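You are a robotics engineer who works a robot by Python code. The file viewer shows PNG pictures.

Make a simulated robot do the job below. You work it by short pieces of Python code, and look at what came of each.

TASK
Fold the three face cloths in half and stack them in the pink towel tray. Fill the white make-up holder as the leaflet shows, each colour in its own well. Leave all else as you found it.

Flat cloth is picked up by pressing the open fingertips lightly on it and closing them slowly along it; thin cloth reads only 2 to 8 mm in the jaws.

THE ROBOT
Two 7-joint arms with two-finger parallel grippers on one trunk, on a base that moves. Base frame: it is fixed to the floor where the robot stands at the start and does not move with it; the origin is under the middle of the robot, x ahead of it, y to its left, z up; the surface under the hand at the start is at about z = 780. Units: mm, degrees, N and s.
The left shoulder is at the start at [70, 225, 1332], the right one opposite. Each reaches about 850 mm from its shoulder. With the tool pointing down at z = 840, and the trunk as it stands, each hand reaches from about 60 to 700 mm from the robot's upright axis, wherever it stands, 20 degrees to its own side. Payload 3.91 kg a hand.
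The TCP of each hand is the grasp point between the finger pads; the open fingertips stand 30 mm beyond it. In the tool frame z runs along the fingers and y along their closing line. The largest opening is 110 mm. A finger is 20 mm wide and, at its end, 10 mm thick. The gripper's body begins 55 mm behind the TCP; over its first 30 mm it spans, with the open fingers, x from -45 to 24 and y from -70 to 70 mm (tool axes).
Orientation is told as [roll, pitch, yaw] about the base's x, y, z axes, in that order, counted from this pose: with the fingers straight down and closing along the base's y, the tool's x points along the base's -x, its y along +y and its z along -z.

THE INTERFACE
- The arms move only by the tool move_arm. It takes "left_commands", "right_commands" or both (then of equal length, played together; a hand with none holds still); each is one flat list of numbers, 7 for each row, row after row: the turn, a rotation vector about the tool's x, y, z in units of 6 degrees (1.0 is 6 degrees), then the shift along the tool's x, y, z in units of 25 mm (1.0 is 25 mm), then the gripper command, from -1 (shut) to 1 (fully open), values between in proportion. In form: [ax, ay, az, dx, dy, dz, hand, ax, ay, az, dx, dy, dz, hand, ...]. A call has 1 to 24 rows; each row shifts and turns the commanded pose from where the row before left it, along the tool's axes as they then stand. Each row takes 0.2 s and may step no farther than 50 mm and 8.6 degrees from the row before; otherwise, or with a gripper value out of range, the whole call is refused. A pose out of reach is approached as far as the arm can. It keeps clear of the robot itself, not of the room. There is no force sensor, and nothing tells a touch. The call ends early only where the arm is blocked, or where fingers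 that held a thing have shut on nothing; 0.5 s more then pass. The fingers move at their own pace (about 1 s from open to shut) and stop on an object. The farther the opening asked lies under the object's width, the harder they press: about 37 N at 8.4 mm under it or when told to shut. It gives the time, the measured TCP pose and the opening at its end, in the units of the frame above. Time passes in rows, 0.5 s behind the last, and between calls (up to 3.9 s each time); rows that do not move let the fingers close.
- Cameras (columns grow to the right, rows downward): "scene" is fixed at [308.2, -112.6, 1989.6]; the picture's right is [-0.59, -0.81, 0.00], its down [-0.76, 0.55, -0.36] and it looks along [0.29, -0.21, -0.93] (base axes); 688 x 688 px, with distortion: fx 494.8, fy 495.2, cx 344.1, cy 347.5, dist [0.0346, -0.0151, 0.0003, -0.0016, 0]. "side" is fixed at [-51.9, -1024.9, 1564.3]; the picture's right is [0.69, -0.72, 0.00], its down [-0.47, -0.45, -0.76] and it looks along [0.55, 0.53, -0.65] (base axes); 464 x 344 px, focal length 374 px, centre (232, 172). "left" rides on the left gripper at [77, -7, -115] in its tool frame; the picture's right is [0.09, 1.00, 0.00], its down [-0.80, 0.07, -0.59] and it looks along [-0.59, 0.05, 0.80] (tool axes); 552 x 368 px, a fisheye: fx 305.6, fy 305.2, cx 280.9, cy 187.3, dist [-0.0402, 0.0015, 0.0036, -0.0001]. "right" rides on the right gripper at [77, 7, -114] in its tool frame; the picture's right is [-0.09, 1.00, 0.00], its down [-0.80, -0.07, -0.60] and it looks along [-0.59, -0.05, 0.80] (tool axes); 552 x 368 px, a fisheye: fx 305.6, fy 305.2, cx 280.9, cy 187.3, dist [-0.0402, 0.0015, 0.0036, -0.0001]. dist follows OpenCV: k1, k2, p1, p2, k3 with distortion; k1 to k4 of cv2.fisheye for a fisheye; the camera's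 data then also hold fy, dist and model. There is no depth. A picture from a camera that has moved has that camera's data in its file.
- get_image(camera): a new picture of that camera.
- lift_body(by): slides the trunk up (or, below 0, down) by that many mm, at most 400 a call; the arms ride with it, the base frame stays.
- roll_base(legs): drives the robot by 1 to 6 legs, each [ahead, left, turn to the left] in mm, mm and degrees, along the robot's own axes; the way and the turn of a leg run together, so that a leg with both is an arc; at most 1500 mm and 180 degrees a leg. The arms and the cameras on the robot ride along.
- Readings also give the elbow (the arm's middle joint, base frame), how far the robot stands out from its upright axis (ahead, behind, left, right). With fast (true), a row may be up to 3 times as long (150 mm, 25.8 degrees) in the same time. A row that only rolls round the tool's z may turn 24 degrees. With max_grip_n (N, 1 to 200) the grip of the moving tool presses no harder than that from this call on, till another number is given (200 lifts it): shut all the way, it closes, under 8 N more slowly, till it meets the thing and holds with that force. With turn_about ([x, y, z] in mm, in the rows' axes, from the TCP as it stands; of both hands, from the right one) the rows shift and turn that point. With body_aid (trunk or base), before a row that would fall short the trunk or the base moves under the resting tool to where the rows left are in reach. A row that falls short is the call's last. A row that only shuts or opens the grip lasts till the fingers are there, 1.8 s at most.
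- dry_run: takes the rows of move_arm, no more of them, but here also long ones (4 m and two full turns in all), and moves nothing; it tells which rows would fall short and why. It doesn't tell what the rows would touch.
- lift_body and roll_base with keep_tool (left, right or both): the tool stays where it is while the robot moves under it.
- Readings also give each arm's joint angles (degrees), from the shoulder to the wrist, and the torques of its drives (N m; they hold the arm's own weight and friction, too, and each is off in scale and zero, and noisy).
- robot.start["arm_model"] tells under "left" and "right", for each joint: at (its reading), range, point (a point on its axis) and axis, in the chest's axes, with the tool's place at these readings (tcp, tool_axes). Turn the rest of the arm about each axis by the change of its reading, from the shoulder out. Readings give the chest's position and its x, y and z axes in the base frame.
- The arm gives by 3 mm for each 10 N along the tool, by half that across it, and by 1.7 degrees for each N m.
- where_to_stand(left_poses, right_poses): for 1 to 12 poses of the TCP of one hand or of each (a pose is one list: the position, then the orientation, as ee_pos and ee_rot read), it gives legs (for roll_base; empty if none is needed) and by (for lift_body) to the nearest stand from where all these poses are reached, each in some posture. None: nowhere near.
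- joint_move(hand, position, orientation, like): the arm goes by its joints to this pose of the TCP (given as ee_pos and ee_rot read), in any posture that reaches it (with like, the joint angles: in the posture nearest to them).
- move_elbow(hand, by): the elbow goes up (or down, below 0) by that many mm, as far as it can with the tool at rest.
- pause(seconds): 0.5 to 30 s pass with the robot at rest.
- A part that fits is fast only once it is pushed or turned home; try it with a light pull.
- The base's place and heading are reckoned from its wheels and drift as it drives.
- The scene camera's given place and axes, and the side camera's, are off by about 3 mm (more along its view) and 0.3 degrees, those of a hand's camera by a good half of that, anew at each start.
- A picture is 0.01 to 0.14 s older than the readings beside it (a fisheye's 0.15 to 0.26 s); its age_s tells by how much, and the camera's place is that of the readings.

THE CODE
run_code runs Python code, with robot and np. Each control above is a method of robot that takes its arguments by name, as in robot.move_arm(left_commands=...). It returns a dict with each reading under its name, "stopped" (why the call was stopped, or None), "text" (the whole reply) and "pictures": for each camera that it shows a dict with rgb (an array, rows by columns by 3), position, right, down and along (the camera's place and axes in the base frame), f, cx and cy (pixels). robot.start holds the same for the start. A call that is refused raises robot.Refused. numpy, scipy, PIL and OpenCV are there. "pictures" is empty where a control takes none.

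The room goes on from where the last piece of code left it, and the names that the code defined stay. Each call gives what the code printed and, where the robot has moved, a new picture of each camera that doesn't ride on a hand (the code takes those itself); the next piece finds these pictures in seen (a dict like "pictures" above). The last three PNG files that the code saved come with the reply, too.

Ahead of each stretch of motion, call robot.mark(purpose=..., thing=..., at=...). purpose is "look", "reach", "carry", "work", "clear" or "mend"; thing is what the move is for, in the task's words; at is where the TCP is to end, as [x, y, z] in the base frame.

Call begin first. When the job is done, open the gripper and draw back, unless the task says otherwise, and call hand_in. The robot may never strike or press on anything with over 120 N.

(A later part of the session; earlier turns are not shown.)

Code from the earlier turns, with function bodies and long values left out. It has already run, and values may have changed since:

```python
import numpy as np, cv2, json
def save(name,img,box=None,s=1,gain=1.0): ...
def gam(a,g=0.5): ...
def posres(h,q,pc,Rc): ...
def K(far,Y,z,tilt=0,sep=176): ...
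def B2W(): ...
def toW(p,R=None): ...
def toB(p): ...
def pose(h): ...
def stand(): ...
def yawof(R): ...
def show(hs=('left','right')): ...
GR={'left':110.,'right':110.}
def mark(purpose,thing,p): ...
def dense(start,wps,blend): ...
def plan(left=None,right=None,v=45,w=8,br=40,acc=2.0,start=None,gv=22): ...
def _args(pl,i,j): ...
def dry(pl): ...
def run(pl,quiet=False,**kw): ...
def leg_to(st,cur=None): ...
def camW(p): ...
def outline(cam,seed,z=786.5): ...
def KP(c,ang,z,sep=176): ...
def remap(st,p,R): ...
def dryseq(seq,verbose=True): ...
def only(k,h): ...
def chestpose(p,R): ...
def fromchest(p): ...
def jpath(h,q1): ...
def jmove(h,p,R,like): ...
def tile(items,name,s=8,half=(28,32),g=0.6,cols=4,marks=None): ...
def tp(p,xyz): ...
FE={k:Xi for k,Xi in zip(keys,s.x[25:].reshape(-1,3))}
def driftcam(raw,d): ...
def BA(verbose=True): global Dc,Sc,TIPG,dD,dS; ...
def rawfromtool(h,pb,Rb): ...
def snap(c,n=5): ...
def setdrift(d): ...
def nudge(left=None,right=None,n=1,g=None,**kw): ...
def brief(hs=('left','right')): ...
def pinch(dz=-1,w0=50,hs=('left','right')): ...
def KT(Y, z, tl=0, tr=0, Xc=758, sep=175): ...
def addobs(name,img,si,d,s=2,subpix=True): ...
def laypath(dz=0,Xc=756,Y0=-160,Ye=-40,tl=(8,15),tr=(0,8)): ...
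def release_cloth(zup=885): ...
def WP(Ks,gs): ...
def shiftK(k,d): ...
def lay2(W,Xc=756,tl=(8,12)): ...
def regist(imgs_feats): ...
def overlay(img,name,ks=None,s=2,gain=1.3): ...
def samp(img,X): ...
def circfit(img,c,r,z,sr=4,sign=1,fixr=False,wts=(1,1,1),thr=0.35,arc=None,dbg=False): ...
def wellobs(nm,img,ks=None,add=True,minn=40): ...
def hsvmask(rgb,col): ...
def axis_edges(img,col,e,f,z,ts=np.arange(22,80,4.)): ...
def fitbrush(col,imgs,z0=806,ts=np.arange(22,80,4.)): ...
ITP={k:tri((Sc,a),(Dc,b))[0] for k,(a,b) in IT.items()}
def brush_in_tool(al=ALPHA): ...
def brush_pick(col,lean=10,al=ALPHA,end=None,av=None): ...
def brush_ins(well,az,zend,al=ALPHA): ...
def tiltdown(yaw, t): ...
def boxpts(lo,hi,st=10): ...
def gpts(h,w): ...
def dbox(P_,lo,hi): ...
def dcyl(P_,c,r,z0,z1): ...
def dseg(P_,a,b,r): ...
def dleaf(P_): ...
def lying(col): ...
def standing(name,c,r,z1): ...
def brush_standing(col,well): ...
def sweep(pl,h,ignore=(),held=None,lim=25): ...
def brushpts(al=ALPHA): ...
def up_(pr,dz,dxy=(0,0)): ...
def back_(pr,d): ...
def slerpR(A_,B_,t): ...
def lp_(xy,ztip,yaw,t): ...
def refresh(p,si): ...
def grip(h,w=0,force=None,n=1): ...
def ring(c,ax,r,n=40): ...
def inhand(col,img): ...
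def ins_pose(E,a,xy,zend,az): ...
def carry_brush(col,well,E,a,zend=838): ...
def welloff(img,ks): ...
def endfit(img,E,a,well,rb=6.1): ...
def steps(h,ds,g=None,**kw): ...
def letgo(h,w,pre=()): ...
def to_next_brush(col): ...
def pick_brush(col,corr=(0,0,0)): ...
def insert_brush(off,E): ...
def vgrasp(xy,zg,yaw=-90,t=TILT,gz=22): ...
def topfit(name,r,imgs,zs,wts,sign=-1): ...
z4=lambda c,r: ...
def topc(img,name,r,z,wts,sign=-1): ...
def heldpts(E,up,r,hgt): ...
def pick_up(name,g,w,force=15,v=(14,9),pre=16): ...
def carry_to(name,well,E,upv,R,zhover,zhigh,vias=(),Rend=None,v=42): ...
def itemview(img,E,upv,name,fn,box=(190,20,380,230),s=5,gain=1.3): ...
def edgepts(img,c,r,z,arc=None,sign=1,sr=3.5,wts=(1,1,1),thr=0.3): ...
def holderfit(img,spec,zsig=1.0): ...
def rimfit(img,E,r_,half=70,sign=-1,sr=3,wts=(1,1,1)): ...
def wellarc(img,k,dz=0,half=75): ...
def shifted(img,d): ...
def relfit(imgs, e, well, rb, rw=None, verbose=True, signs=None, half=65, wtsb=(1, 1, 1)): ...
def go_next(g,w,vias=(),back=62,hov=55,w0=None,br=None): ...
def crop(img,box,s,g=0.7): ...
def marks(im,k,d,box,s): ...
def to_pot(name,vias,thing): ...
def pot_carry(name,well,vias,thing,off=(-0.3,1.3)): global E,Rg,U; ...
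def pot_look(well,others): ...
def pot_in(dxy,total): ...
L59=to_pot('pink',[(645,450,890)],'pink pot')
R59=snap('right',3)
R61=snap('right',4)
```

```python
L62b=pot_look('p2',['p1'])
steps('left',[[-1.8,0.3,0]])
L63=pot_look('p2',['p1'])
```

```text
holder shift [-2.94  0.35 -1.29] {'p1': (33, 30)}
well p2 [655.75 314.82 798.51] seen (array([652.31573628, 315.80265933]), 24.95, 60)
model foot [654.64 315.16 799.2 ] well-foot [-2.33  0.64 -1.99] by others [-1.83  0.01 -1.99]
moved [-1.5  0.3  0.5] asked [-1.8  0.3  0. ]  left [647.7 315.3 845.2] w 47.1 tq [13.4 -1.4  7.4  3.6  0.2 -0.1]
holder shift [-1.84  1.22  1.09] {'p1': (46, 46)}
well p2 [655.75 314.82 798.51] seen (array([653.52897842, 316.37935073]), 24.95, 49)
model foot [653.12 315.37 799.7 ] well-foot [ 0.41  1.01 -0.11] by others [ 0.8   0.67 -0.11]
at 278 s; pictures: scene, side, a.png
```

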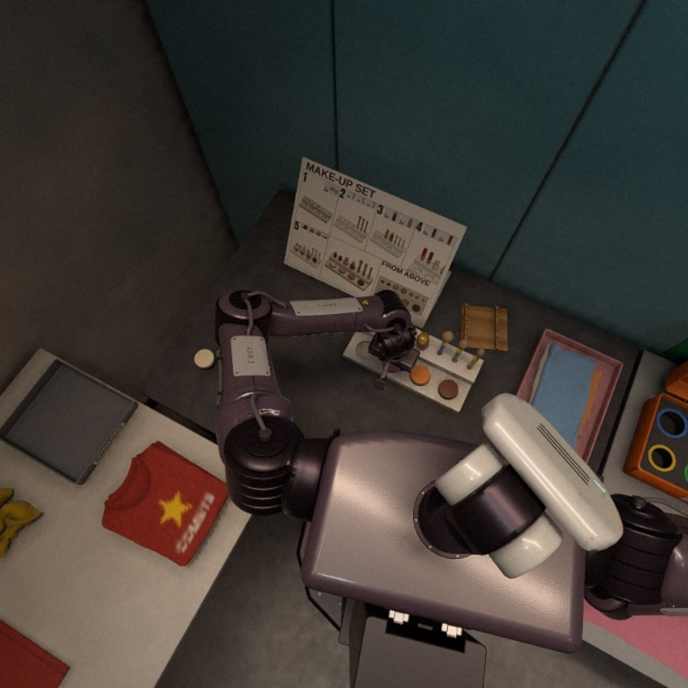

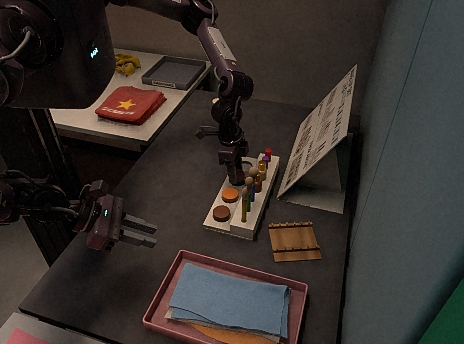

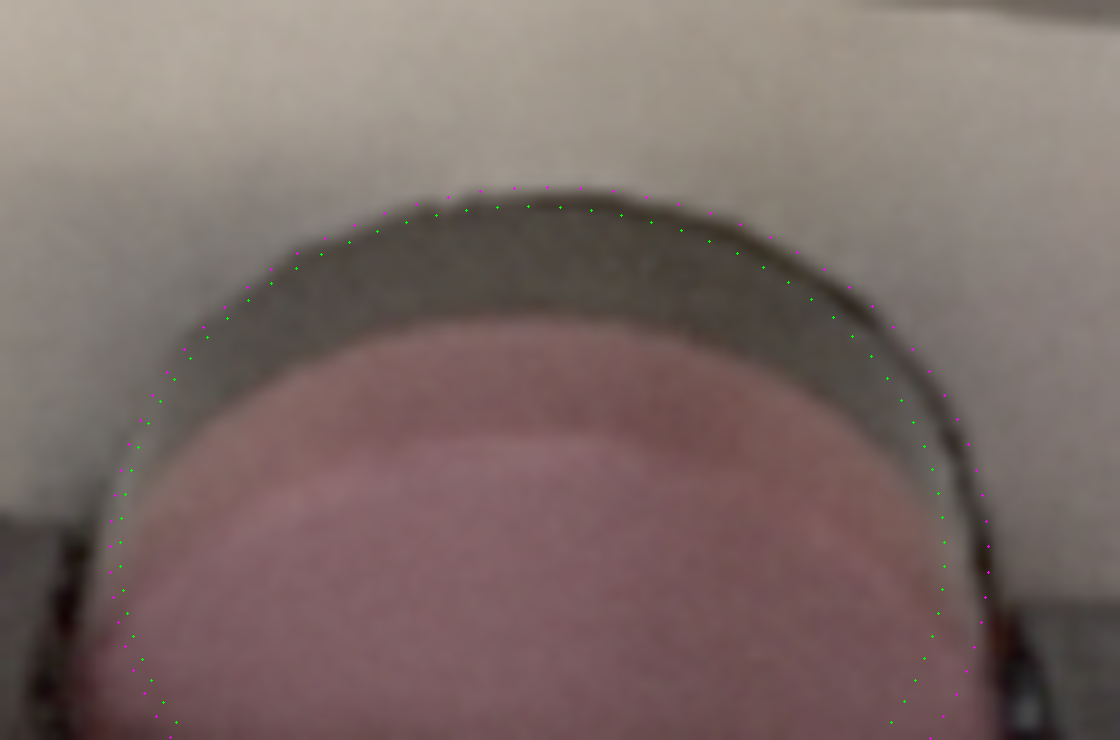

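```python
ok=pot_in((1.2,0.8),12.2); print(ok)
L64=snap('left',3); save('a.png',gam(L64['rgb'],0.55),(228,70,340,144),10)
R64=snap('right',4); save('b.png',gam(R64['rgb'],0.7),(50,40,150,120),10)
```

```text
moved [ 2.   0.7 -6.5] asked [ 1.2  0.8 -6.5]  left [649.7 316.  838.7] w 47.1 tq [13.7 -1.9  7.4  3.6  0.1  0. ]
moved [ 0.  -0.2 -5.4] asked [ 0.   0.  -5.7]  left [649.7 315.8 833.3] w 47.1 tq [13.2 -1.6  7.2  3.7  0.2  0. ]
True
at 280 s; pictures: scene, side, a.png, b.png
```

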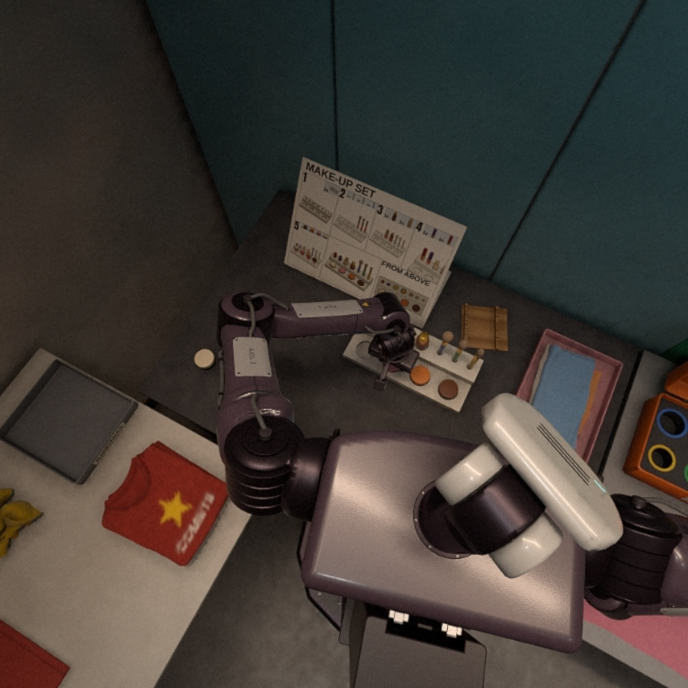

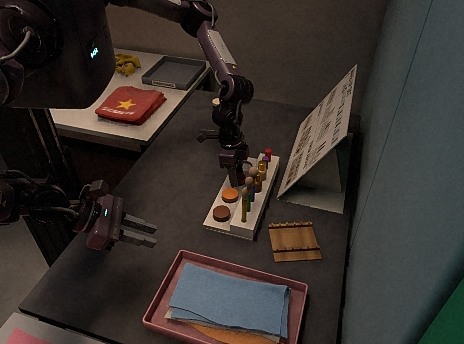

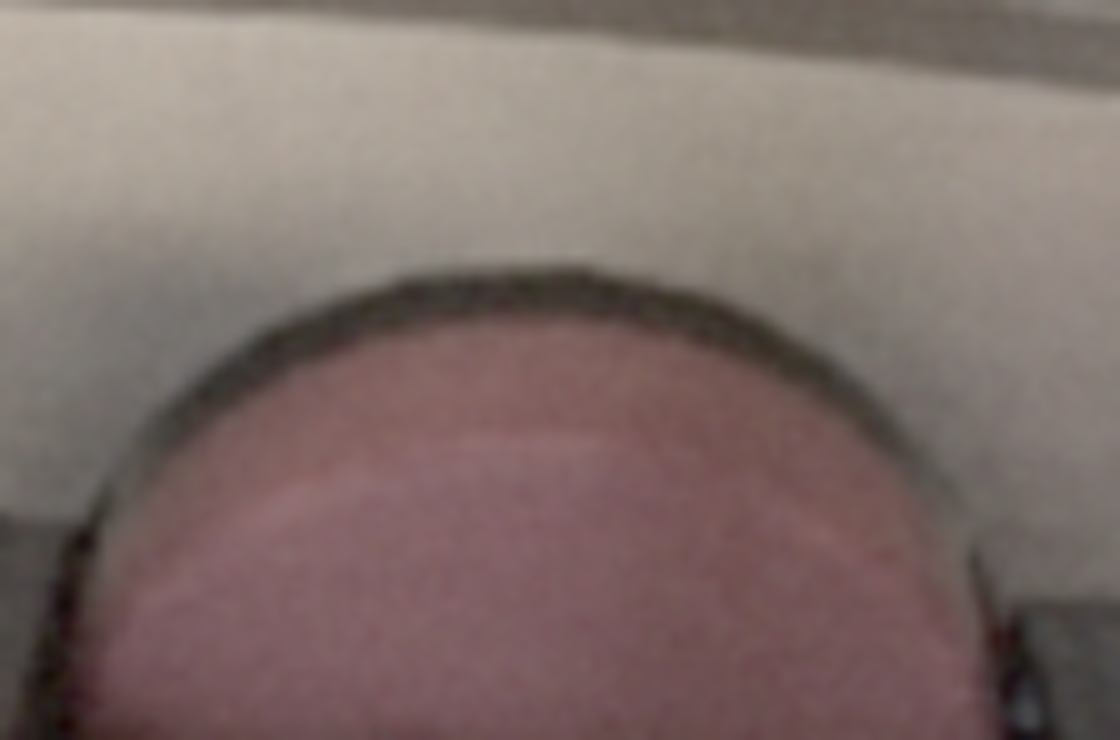

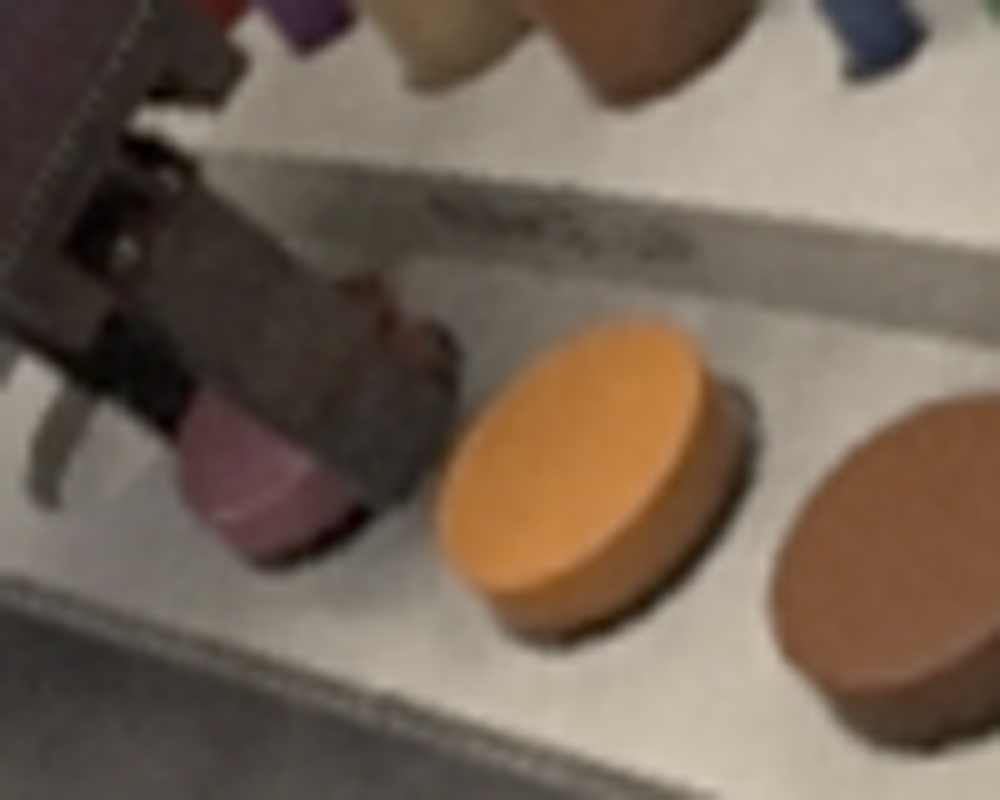

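```python
mark('clear','pink pot',pose('left')[0]+[-6,0,40])
letgo('left',62)
standing('pinkin',FE['p2'],24,814)
L65=to_pot('cream',[],'cream pot')
R65=snap('right',3); save('b.png',gam(R65['rgb'],0.7),(20,0,220,140),5)
print(circfit(L65,ITP['cream'][:2],23.6,806.3,sr=4,sign=-1,wts=(1,0,0),thr=0.2,arc=(-100,100)))
```

```text
left [648.5 317.  832.4] w 62.1 tq [14.  -2.3  7.6  3.2  0.1 -0. ]
dry 16 rows: every row is in reach
clear: finger/pinkin 5@0, finger/holderlow 5@0, finger/orangein 12@0
rows 16 err {'left': array([-0.4, -1.2, -2.3])}
left [437.6 739.9 854.1] yaw 0.3 z-axis [ 0.141 -0.006 -0.99 ] w 62.1 q [54, 88, -97, 87, -39, 4, 75] tq [6.34, 6.96, 6.71, -0.31, 0.15, -0.02, 0.12] elb [ 208.  657. 1314.]
t 285.0 stand [ 251.1  129.1   14.9 1333.7] stopped None
(array([447.12601363, 741.18741946]), np.float64(23.853147223991414), 44)
at 285 s; pictures: scene, side, a.png, b.png
```

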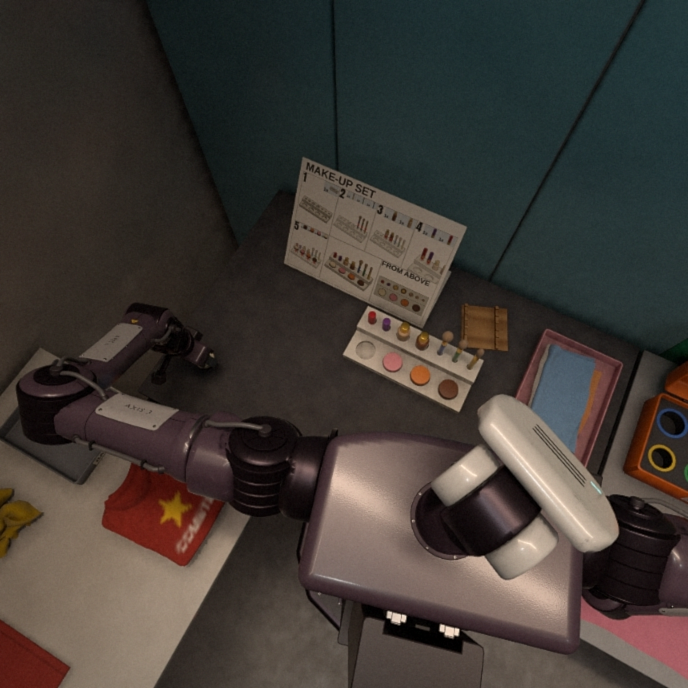

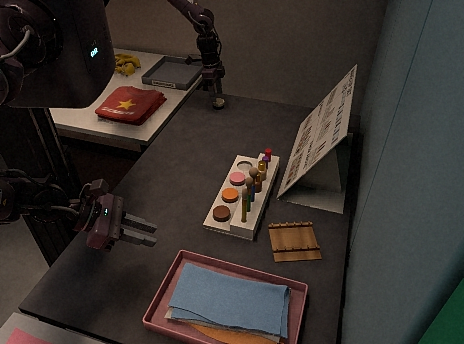

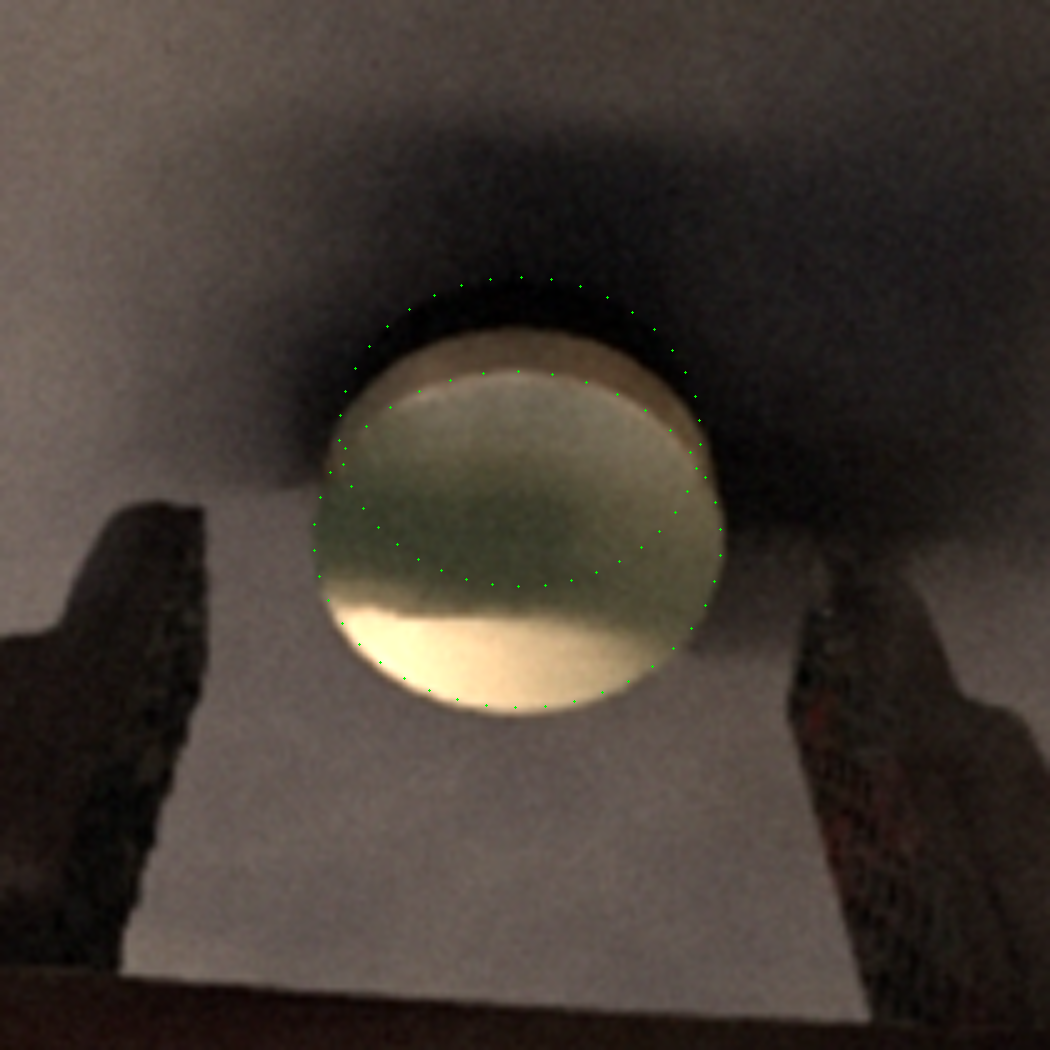

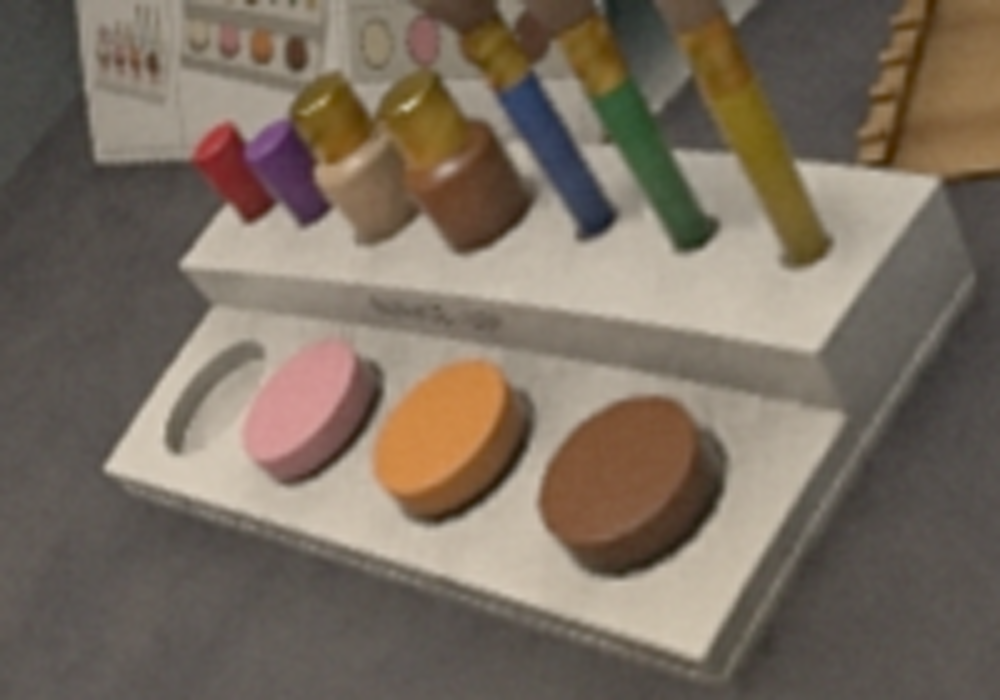

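```python
ITP['cream']=np.array([447.0,741.2,806.3])
L66=pot_carry('cream','p1',[],'cream pot',off=(-0.2,1.2))
L67=pot_look('p1',[])
R67=snap('right',4); save('b.png',gam(R67['rgb'],0.7),(35,35,135,115),10)
p,R=L67['tool']; azc=180
print(circfit(L67,FE['p1'],25,FE['p1'][2],sr=4,arc=(85,275),thr=0.2))
```

```text
clear: finger/cream 7@3, finger/table 12@4
left [442.5 740.9 825.3] w 46.8 tq [ 7.1  7.1  6.4 -0.7  0.2  0.2]
E [ 1.8  0.4 45.5]
lid offset [-0.35 -0.03] 46
dry 16 rows: every row is in reach
clear: held/table 1@0, held/holderlow 4@15, held/holdertop 12@13, finger/table 15@0, finger/holderlow 18@15, finger/pinkin 19@15
rows 16 err {'left': array([ 0.9,  1.9, -1.2])}
left [652.7 394.1 846.6] yaw -0.3 z-axis [ 0.139 -0.001 -0.99 ] w 46.8 q [62, 39, -96, 92, -59, -26, 120] tq [13.46, -0.12, 7.72, 3.19, 0.31, -0.02, 0.07] elb [ 426.  587. 1218.]
t 292.1 stand [ 251.1  129.1   14.9 1333.2] stopped None
well p1 [656.16 390.83 798.51] seen (array([655.11552411, 393.95180638]), 24.95, 60)
model foot [656.86 394.03 801.3 ] well-foot [-1.74 -0.08 -2.79] by others [-0.7  -3.21 -2.79]
(array([655.7786402 , 393.95451344]), np.float64(25.490118228751268), 54)
at 292 s; pictures: scene, side, c.png, a.png, b.png
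```

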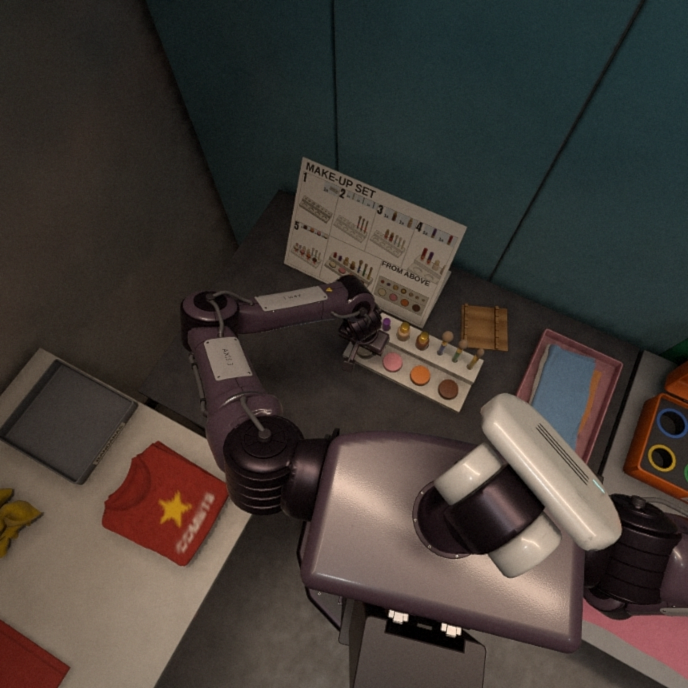

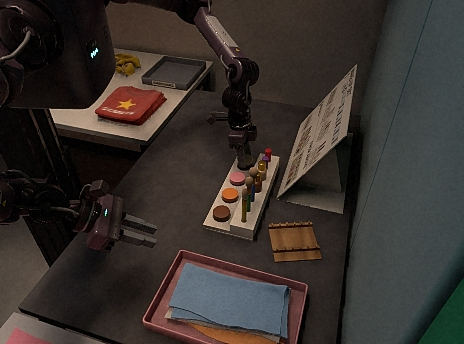

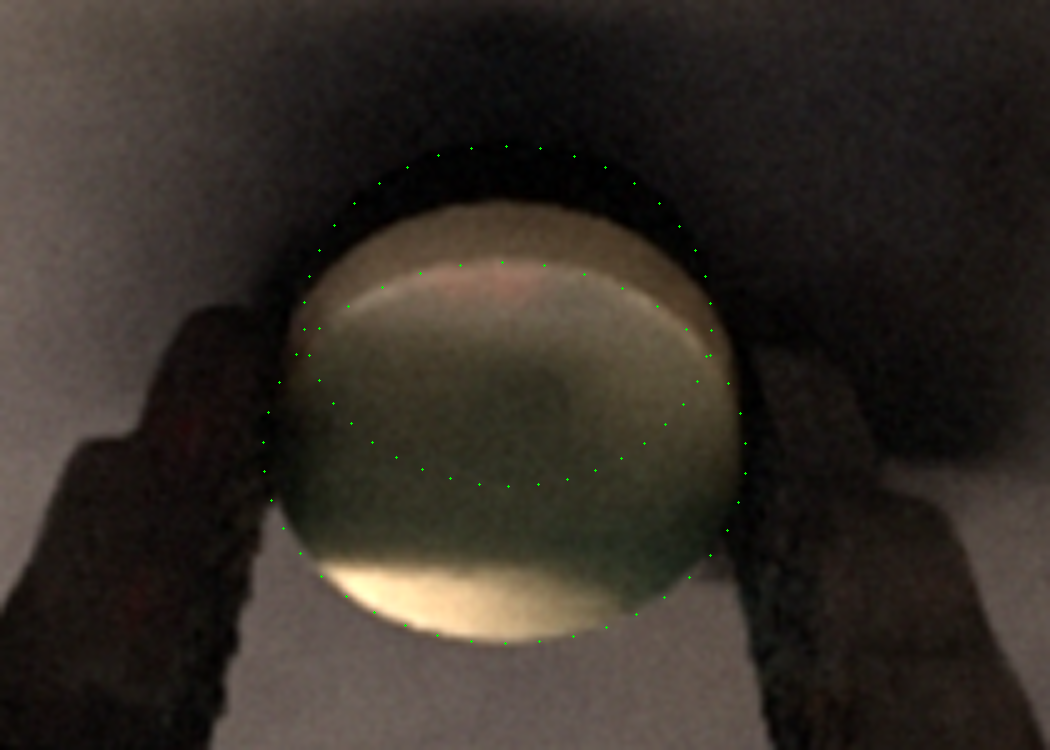

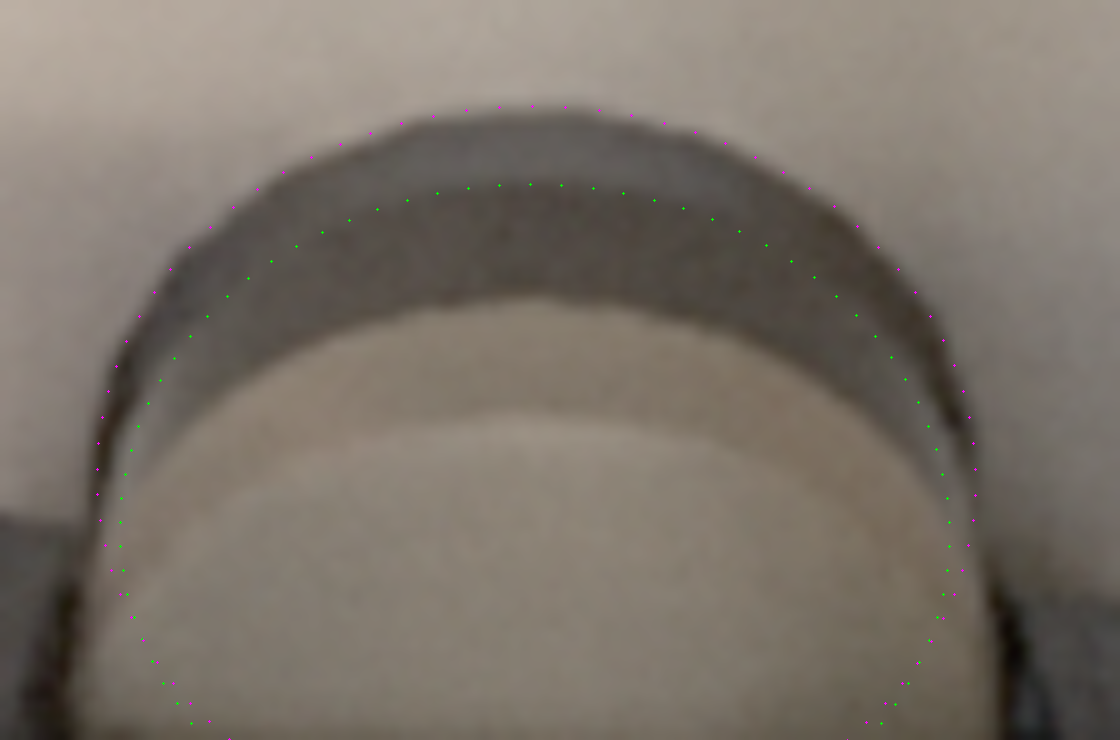

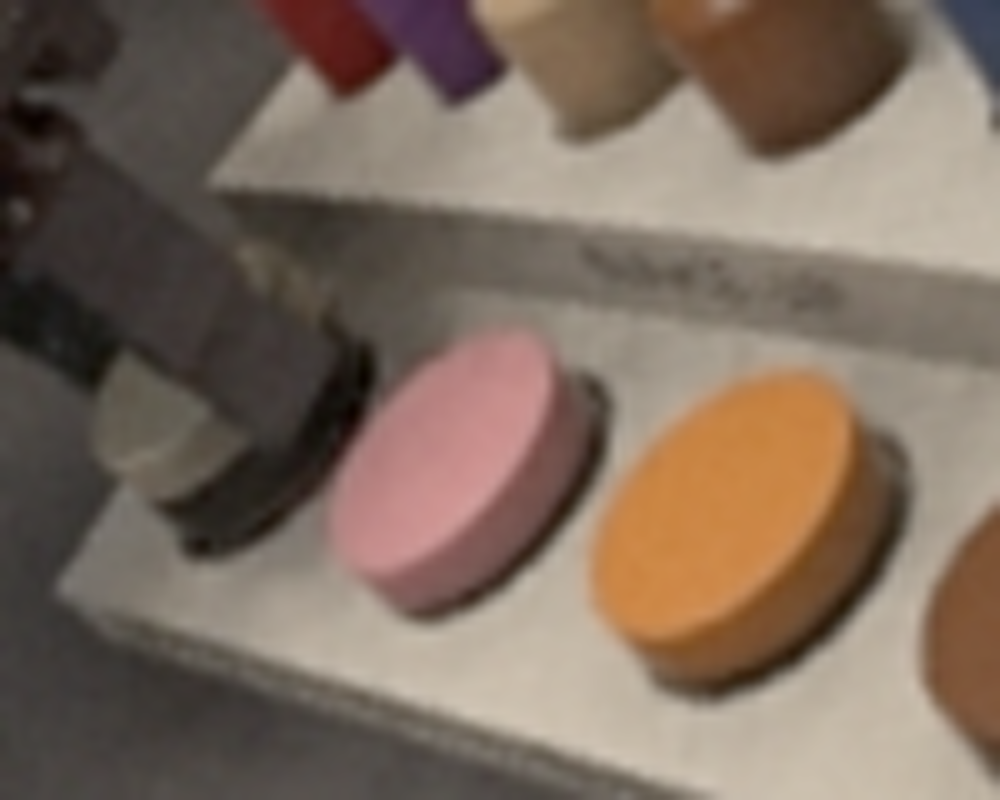

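```python
steps('left',[[-1.5,0,-1.0]])
L68=pot_look('p1',[])
R68=snap('right',4); save('b.png',gam(R68['rgb'],0.7),(35,35,135,115),10)
print(circfit(L68,FE['p1'],25,FE['p1'][2],sr=4,arc=(85,275),thr=0.2))
```

```text
moved [-1.2 -0.5 -0.7] asked [-1.5  0.  -1. ]  left [651.4 393.5 845.9] w 46.8 tq [13.8  0.   7.7  3.3  0.3 -0.1]
well p1 [656.16 390.83 798.51] seen (array([654.53538006, 391.25251556]), 24.95, 52)
model foot [655.61 393.52 800.6 ] well-foot [-1.08 -2.27 -2.09] by others [ 0.54 -2.7  -2.09]
(array([655.28960699, 391.46927595]), np.float64(25.614701338460687), 47)
at 293 s; pictures: scene, side, a.png, b.png
```

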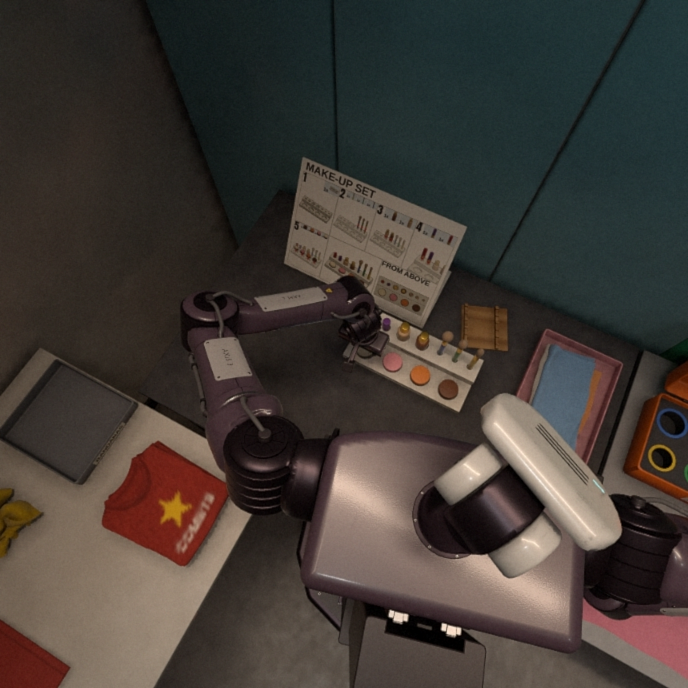

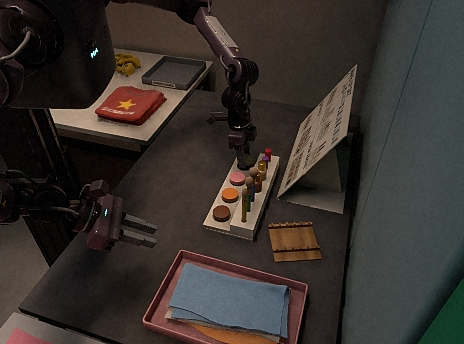

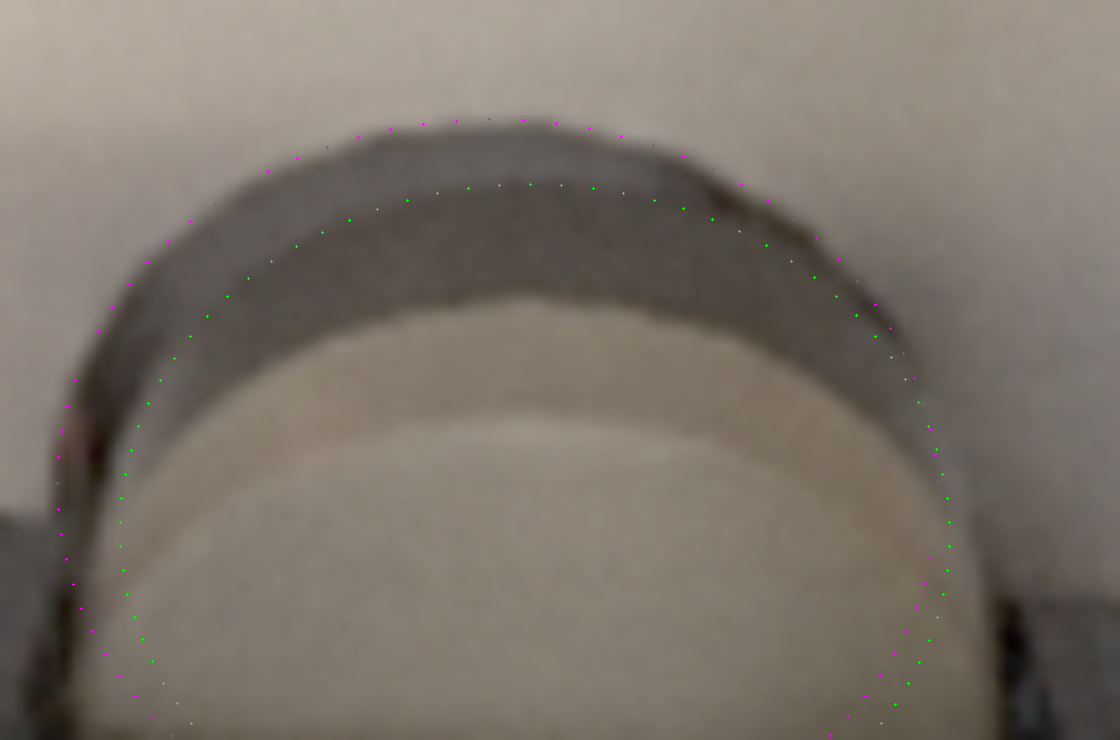

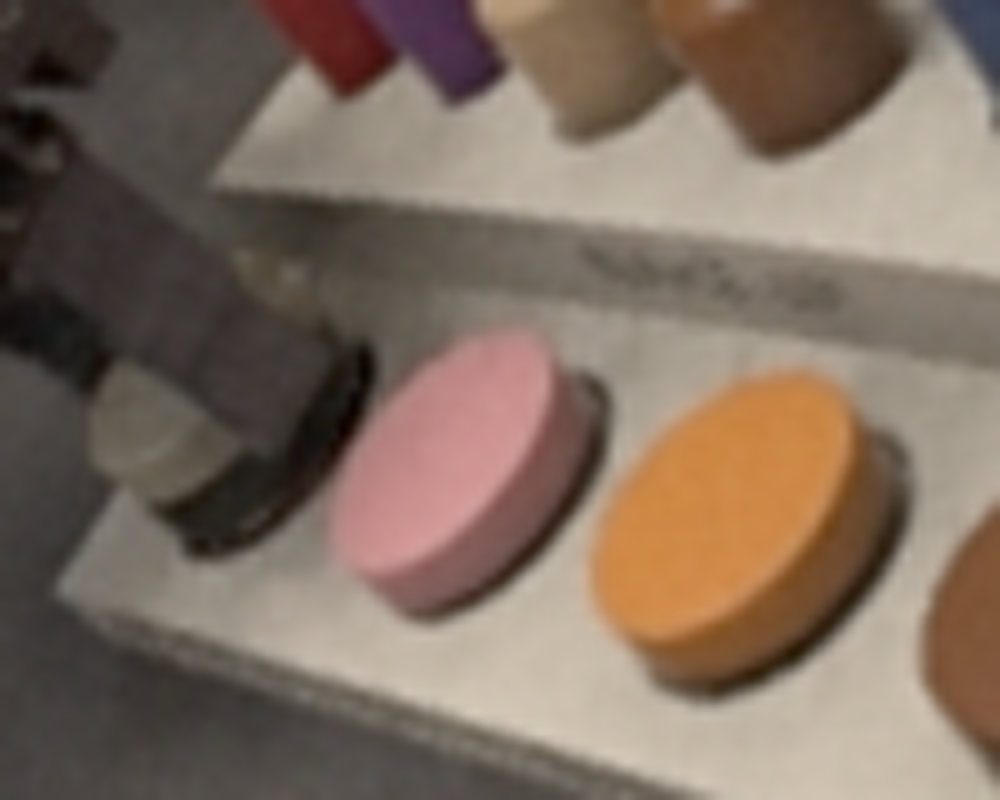

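```python
steps('left',[[-0.6,-1.8,-0.6]])
L69=pot_look('p1',[])
print(circfit(L69,FE['p1'],25,FE['p1'][2],sr=4,arc=(85,275),thr=0.2))
```

```text
moved [-1.2 -1.8 -1.1] asked [-0.6 -1.8 -0.6]  left [650.3 391.8 844.8] w 46.8 tq [13.5 -0.7  7.5  3.2  0.3 -0.1]
well p1 [656.16 390.83 798.51] seen (array([655.35433923, 391.05026774]), 24.95, 51)
model foot [654.43 391.77 799.5 ] well-foot [ 0.92 -0.72 -0.99] by others [ 1.72 -0.94 -0.99]
(array([656.34975528, 391.33786649]), np.float64(25.838647821735822), 44)
at 293 s; pictures: scene, side, a.png
```

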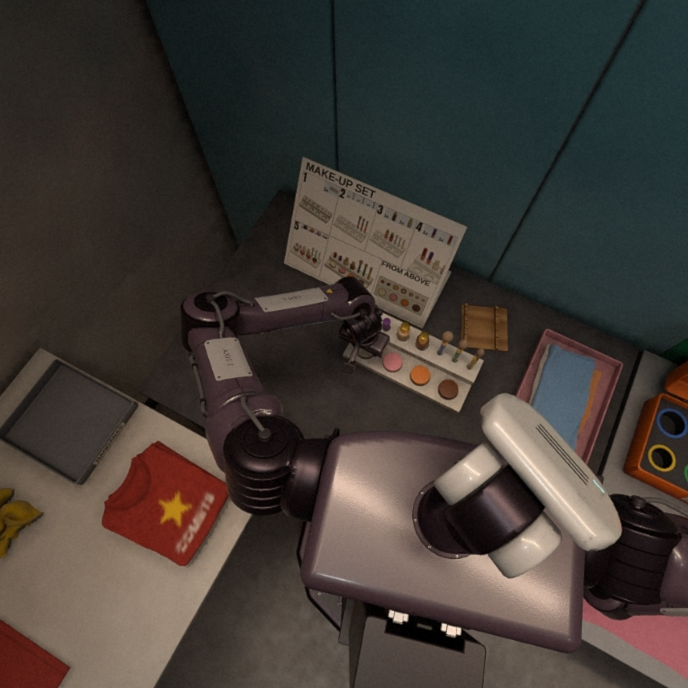

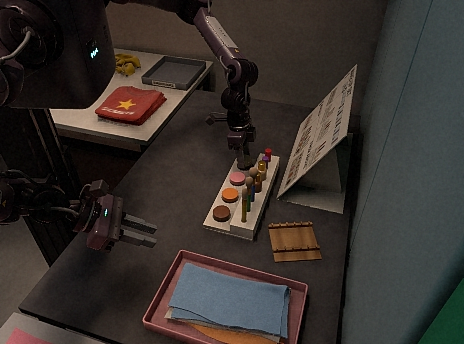

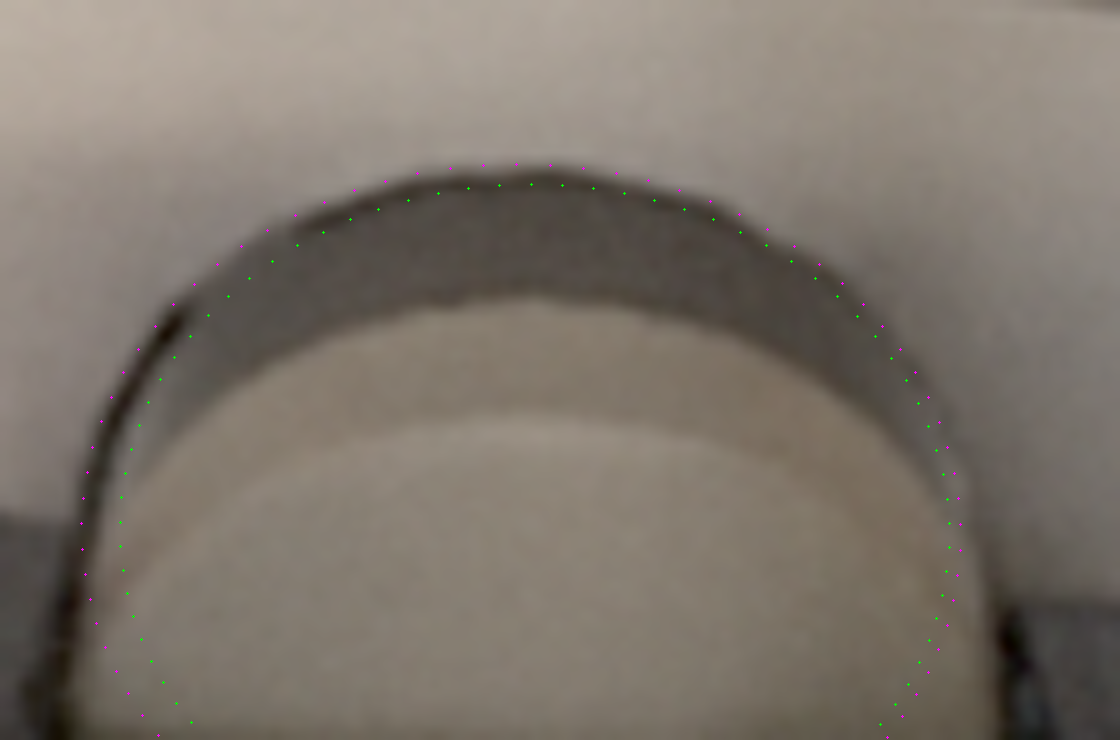

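```python
ok=pot_in((0.6,-0.5),11.8); print(ok)
L70=snap('left',3); save('a.png',gam(L70['rgb'],0.55),(228,70,340,144),10)
R70=snap('right',4); save('b.png',gam(R70['rgb'],0.7),(35,35,135,115),10)
```

```text
moved [ 0.5 -0.8 -6.4] asked [ 0.6 -0.5 -6.5]  left [650.8 391.  838.4] w 46.8 tq [13.4 -0.7  7.4  3.1  0.3 -0.1]
moved [-0.2  0.1 -4.9] asked [ 0.   0.  -5.3]  left [650.6 391.1 833.5] w 46.8 tq [13.2 -0.6  7.   3.1 -0.2  0.1]
True
at 295 s; pictures: scene, side, a.png, b.png
```

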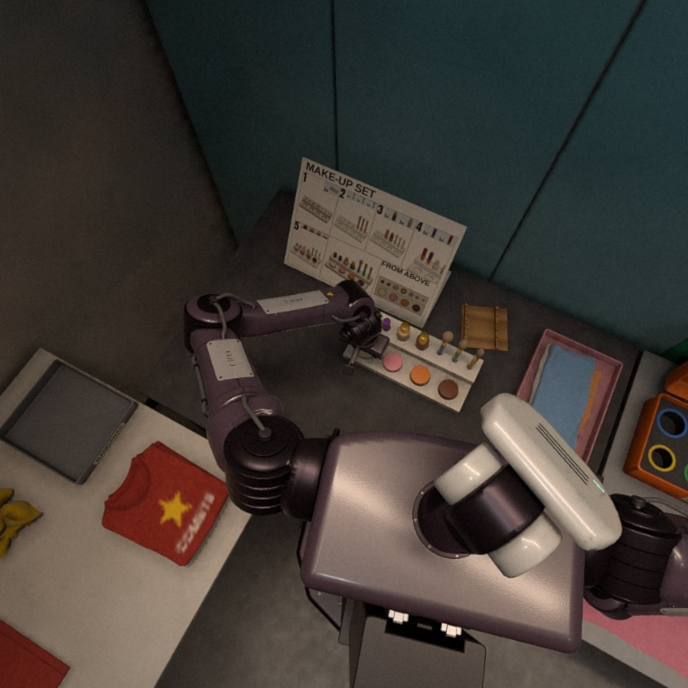

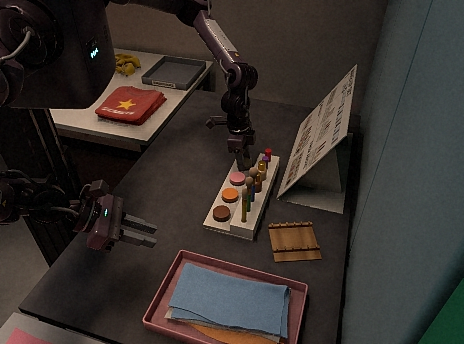

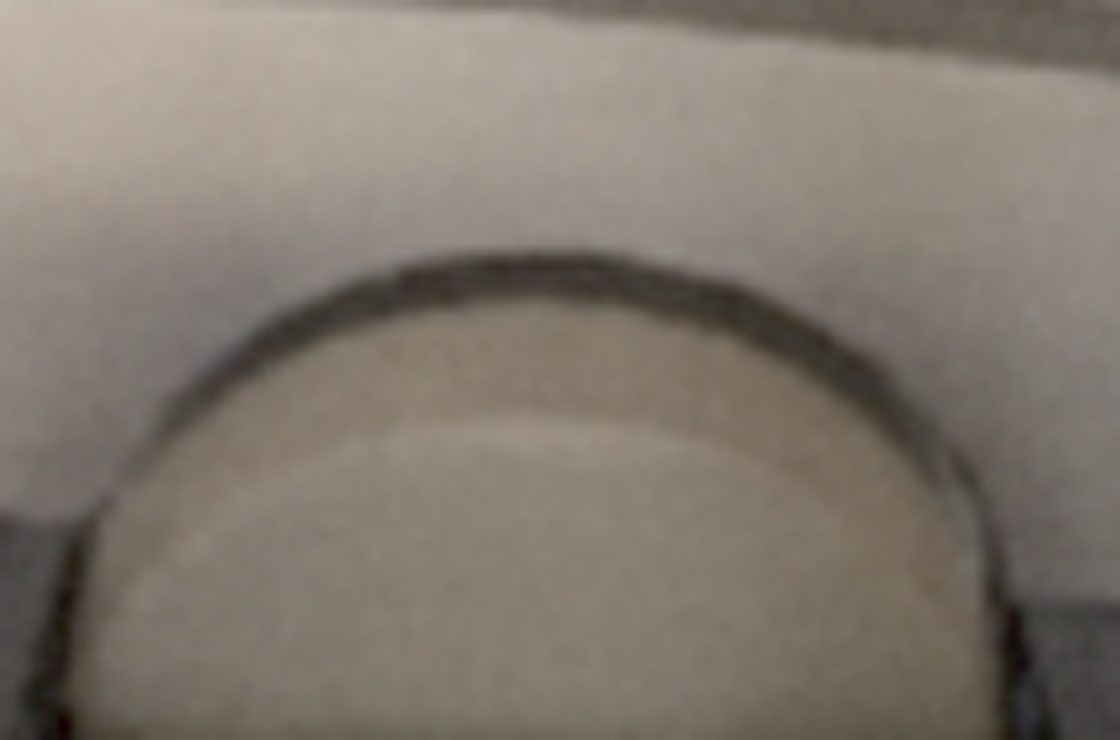

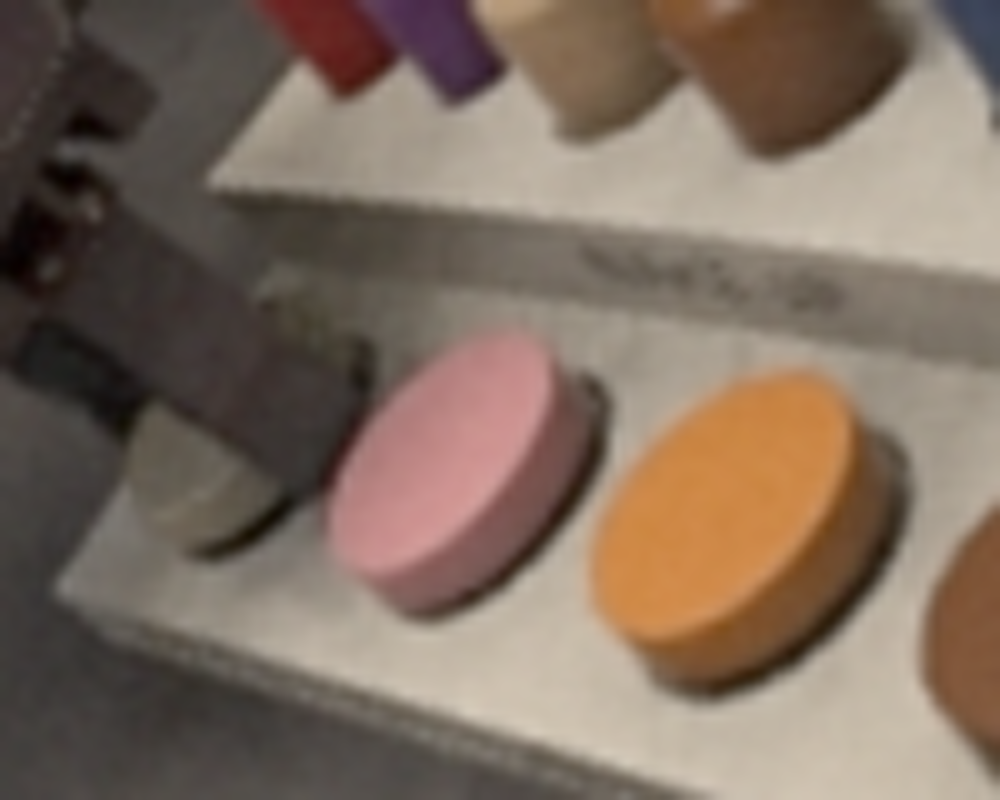

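```python
mark('clear','cream pot',[520,440,985])
letgo('left',62)
standing('creamin',FE['p1'],24,814)
c0=pose('left'); cr=pose('right')
pl=plan(left=[(*back_(c0,55),62),(np.array([520,440,985.]),c0[1],110)],right=[(*cr,GR['right']),(*cr,110)],v=[22,40],br=[25]); r=dry(pl); b=sweep(pl,'left',lim=20)
assert 'every row' in r['text']
run(pl)
L71=snap('left',5); R71=snap('right',5); S71=snap('scene',6); D71=snap('side',6)
save('a.png',gam(S71['rgb'],0.7),(270,145,640,470),3)
save('b.png',gam(R71['rgb'],0.7),None,2)
save('c.png',gam(D71['rgb'],0.7),(130,60,370,344),4)
```

```text
left [651.  391.  833.2] w 61.8 tq [14.  -0.5  7.6  3.3  0.1 -0.1]
dry 9 rows: every row is in reach
clear: finger/holderlow 6@0, finger/creamin 7@0, finger/pinkin 10@0
rows 9 err {'left': array([-0.2, -0.6, -0.3]), 'right': array([-0.8,  1.4, -0.3])}
left [519.8 439.4 984.7] yaw -0.2 z-axis [ 0.139 -0.    -0.99 ] w 110.1 q [70, 70, -89, 133, -75, -23, 133] tq [7.99, 0.45, 6.56, 2.19, 0.24, -0.17, 0.12] elb [ 299.  657. 1293.]
right [559.5 -70.5 959.5] yaw -155.2 z-axis [ 0.744  0.348 -0.571] w 110.1 q [28, 85, -131, 136, 71, -13, -141] tq [0.53, 6.79, 0.79, 4.85, 1.17, 0.6, -0.09] elb [ 466. -358. 1291.]
t 298.4 stand [ 251.1  129.1   14.9 1333.1] stopped None
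at 298 s; pictures: scene, side, a.png, b.png, c.png
```

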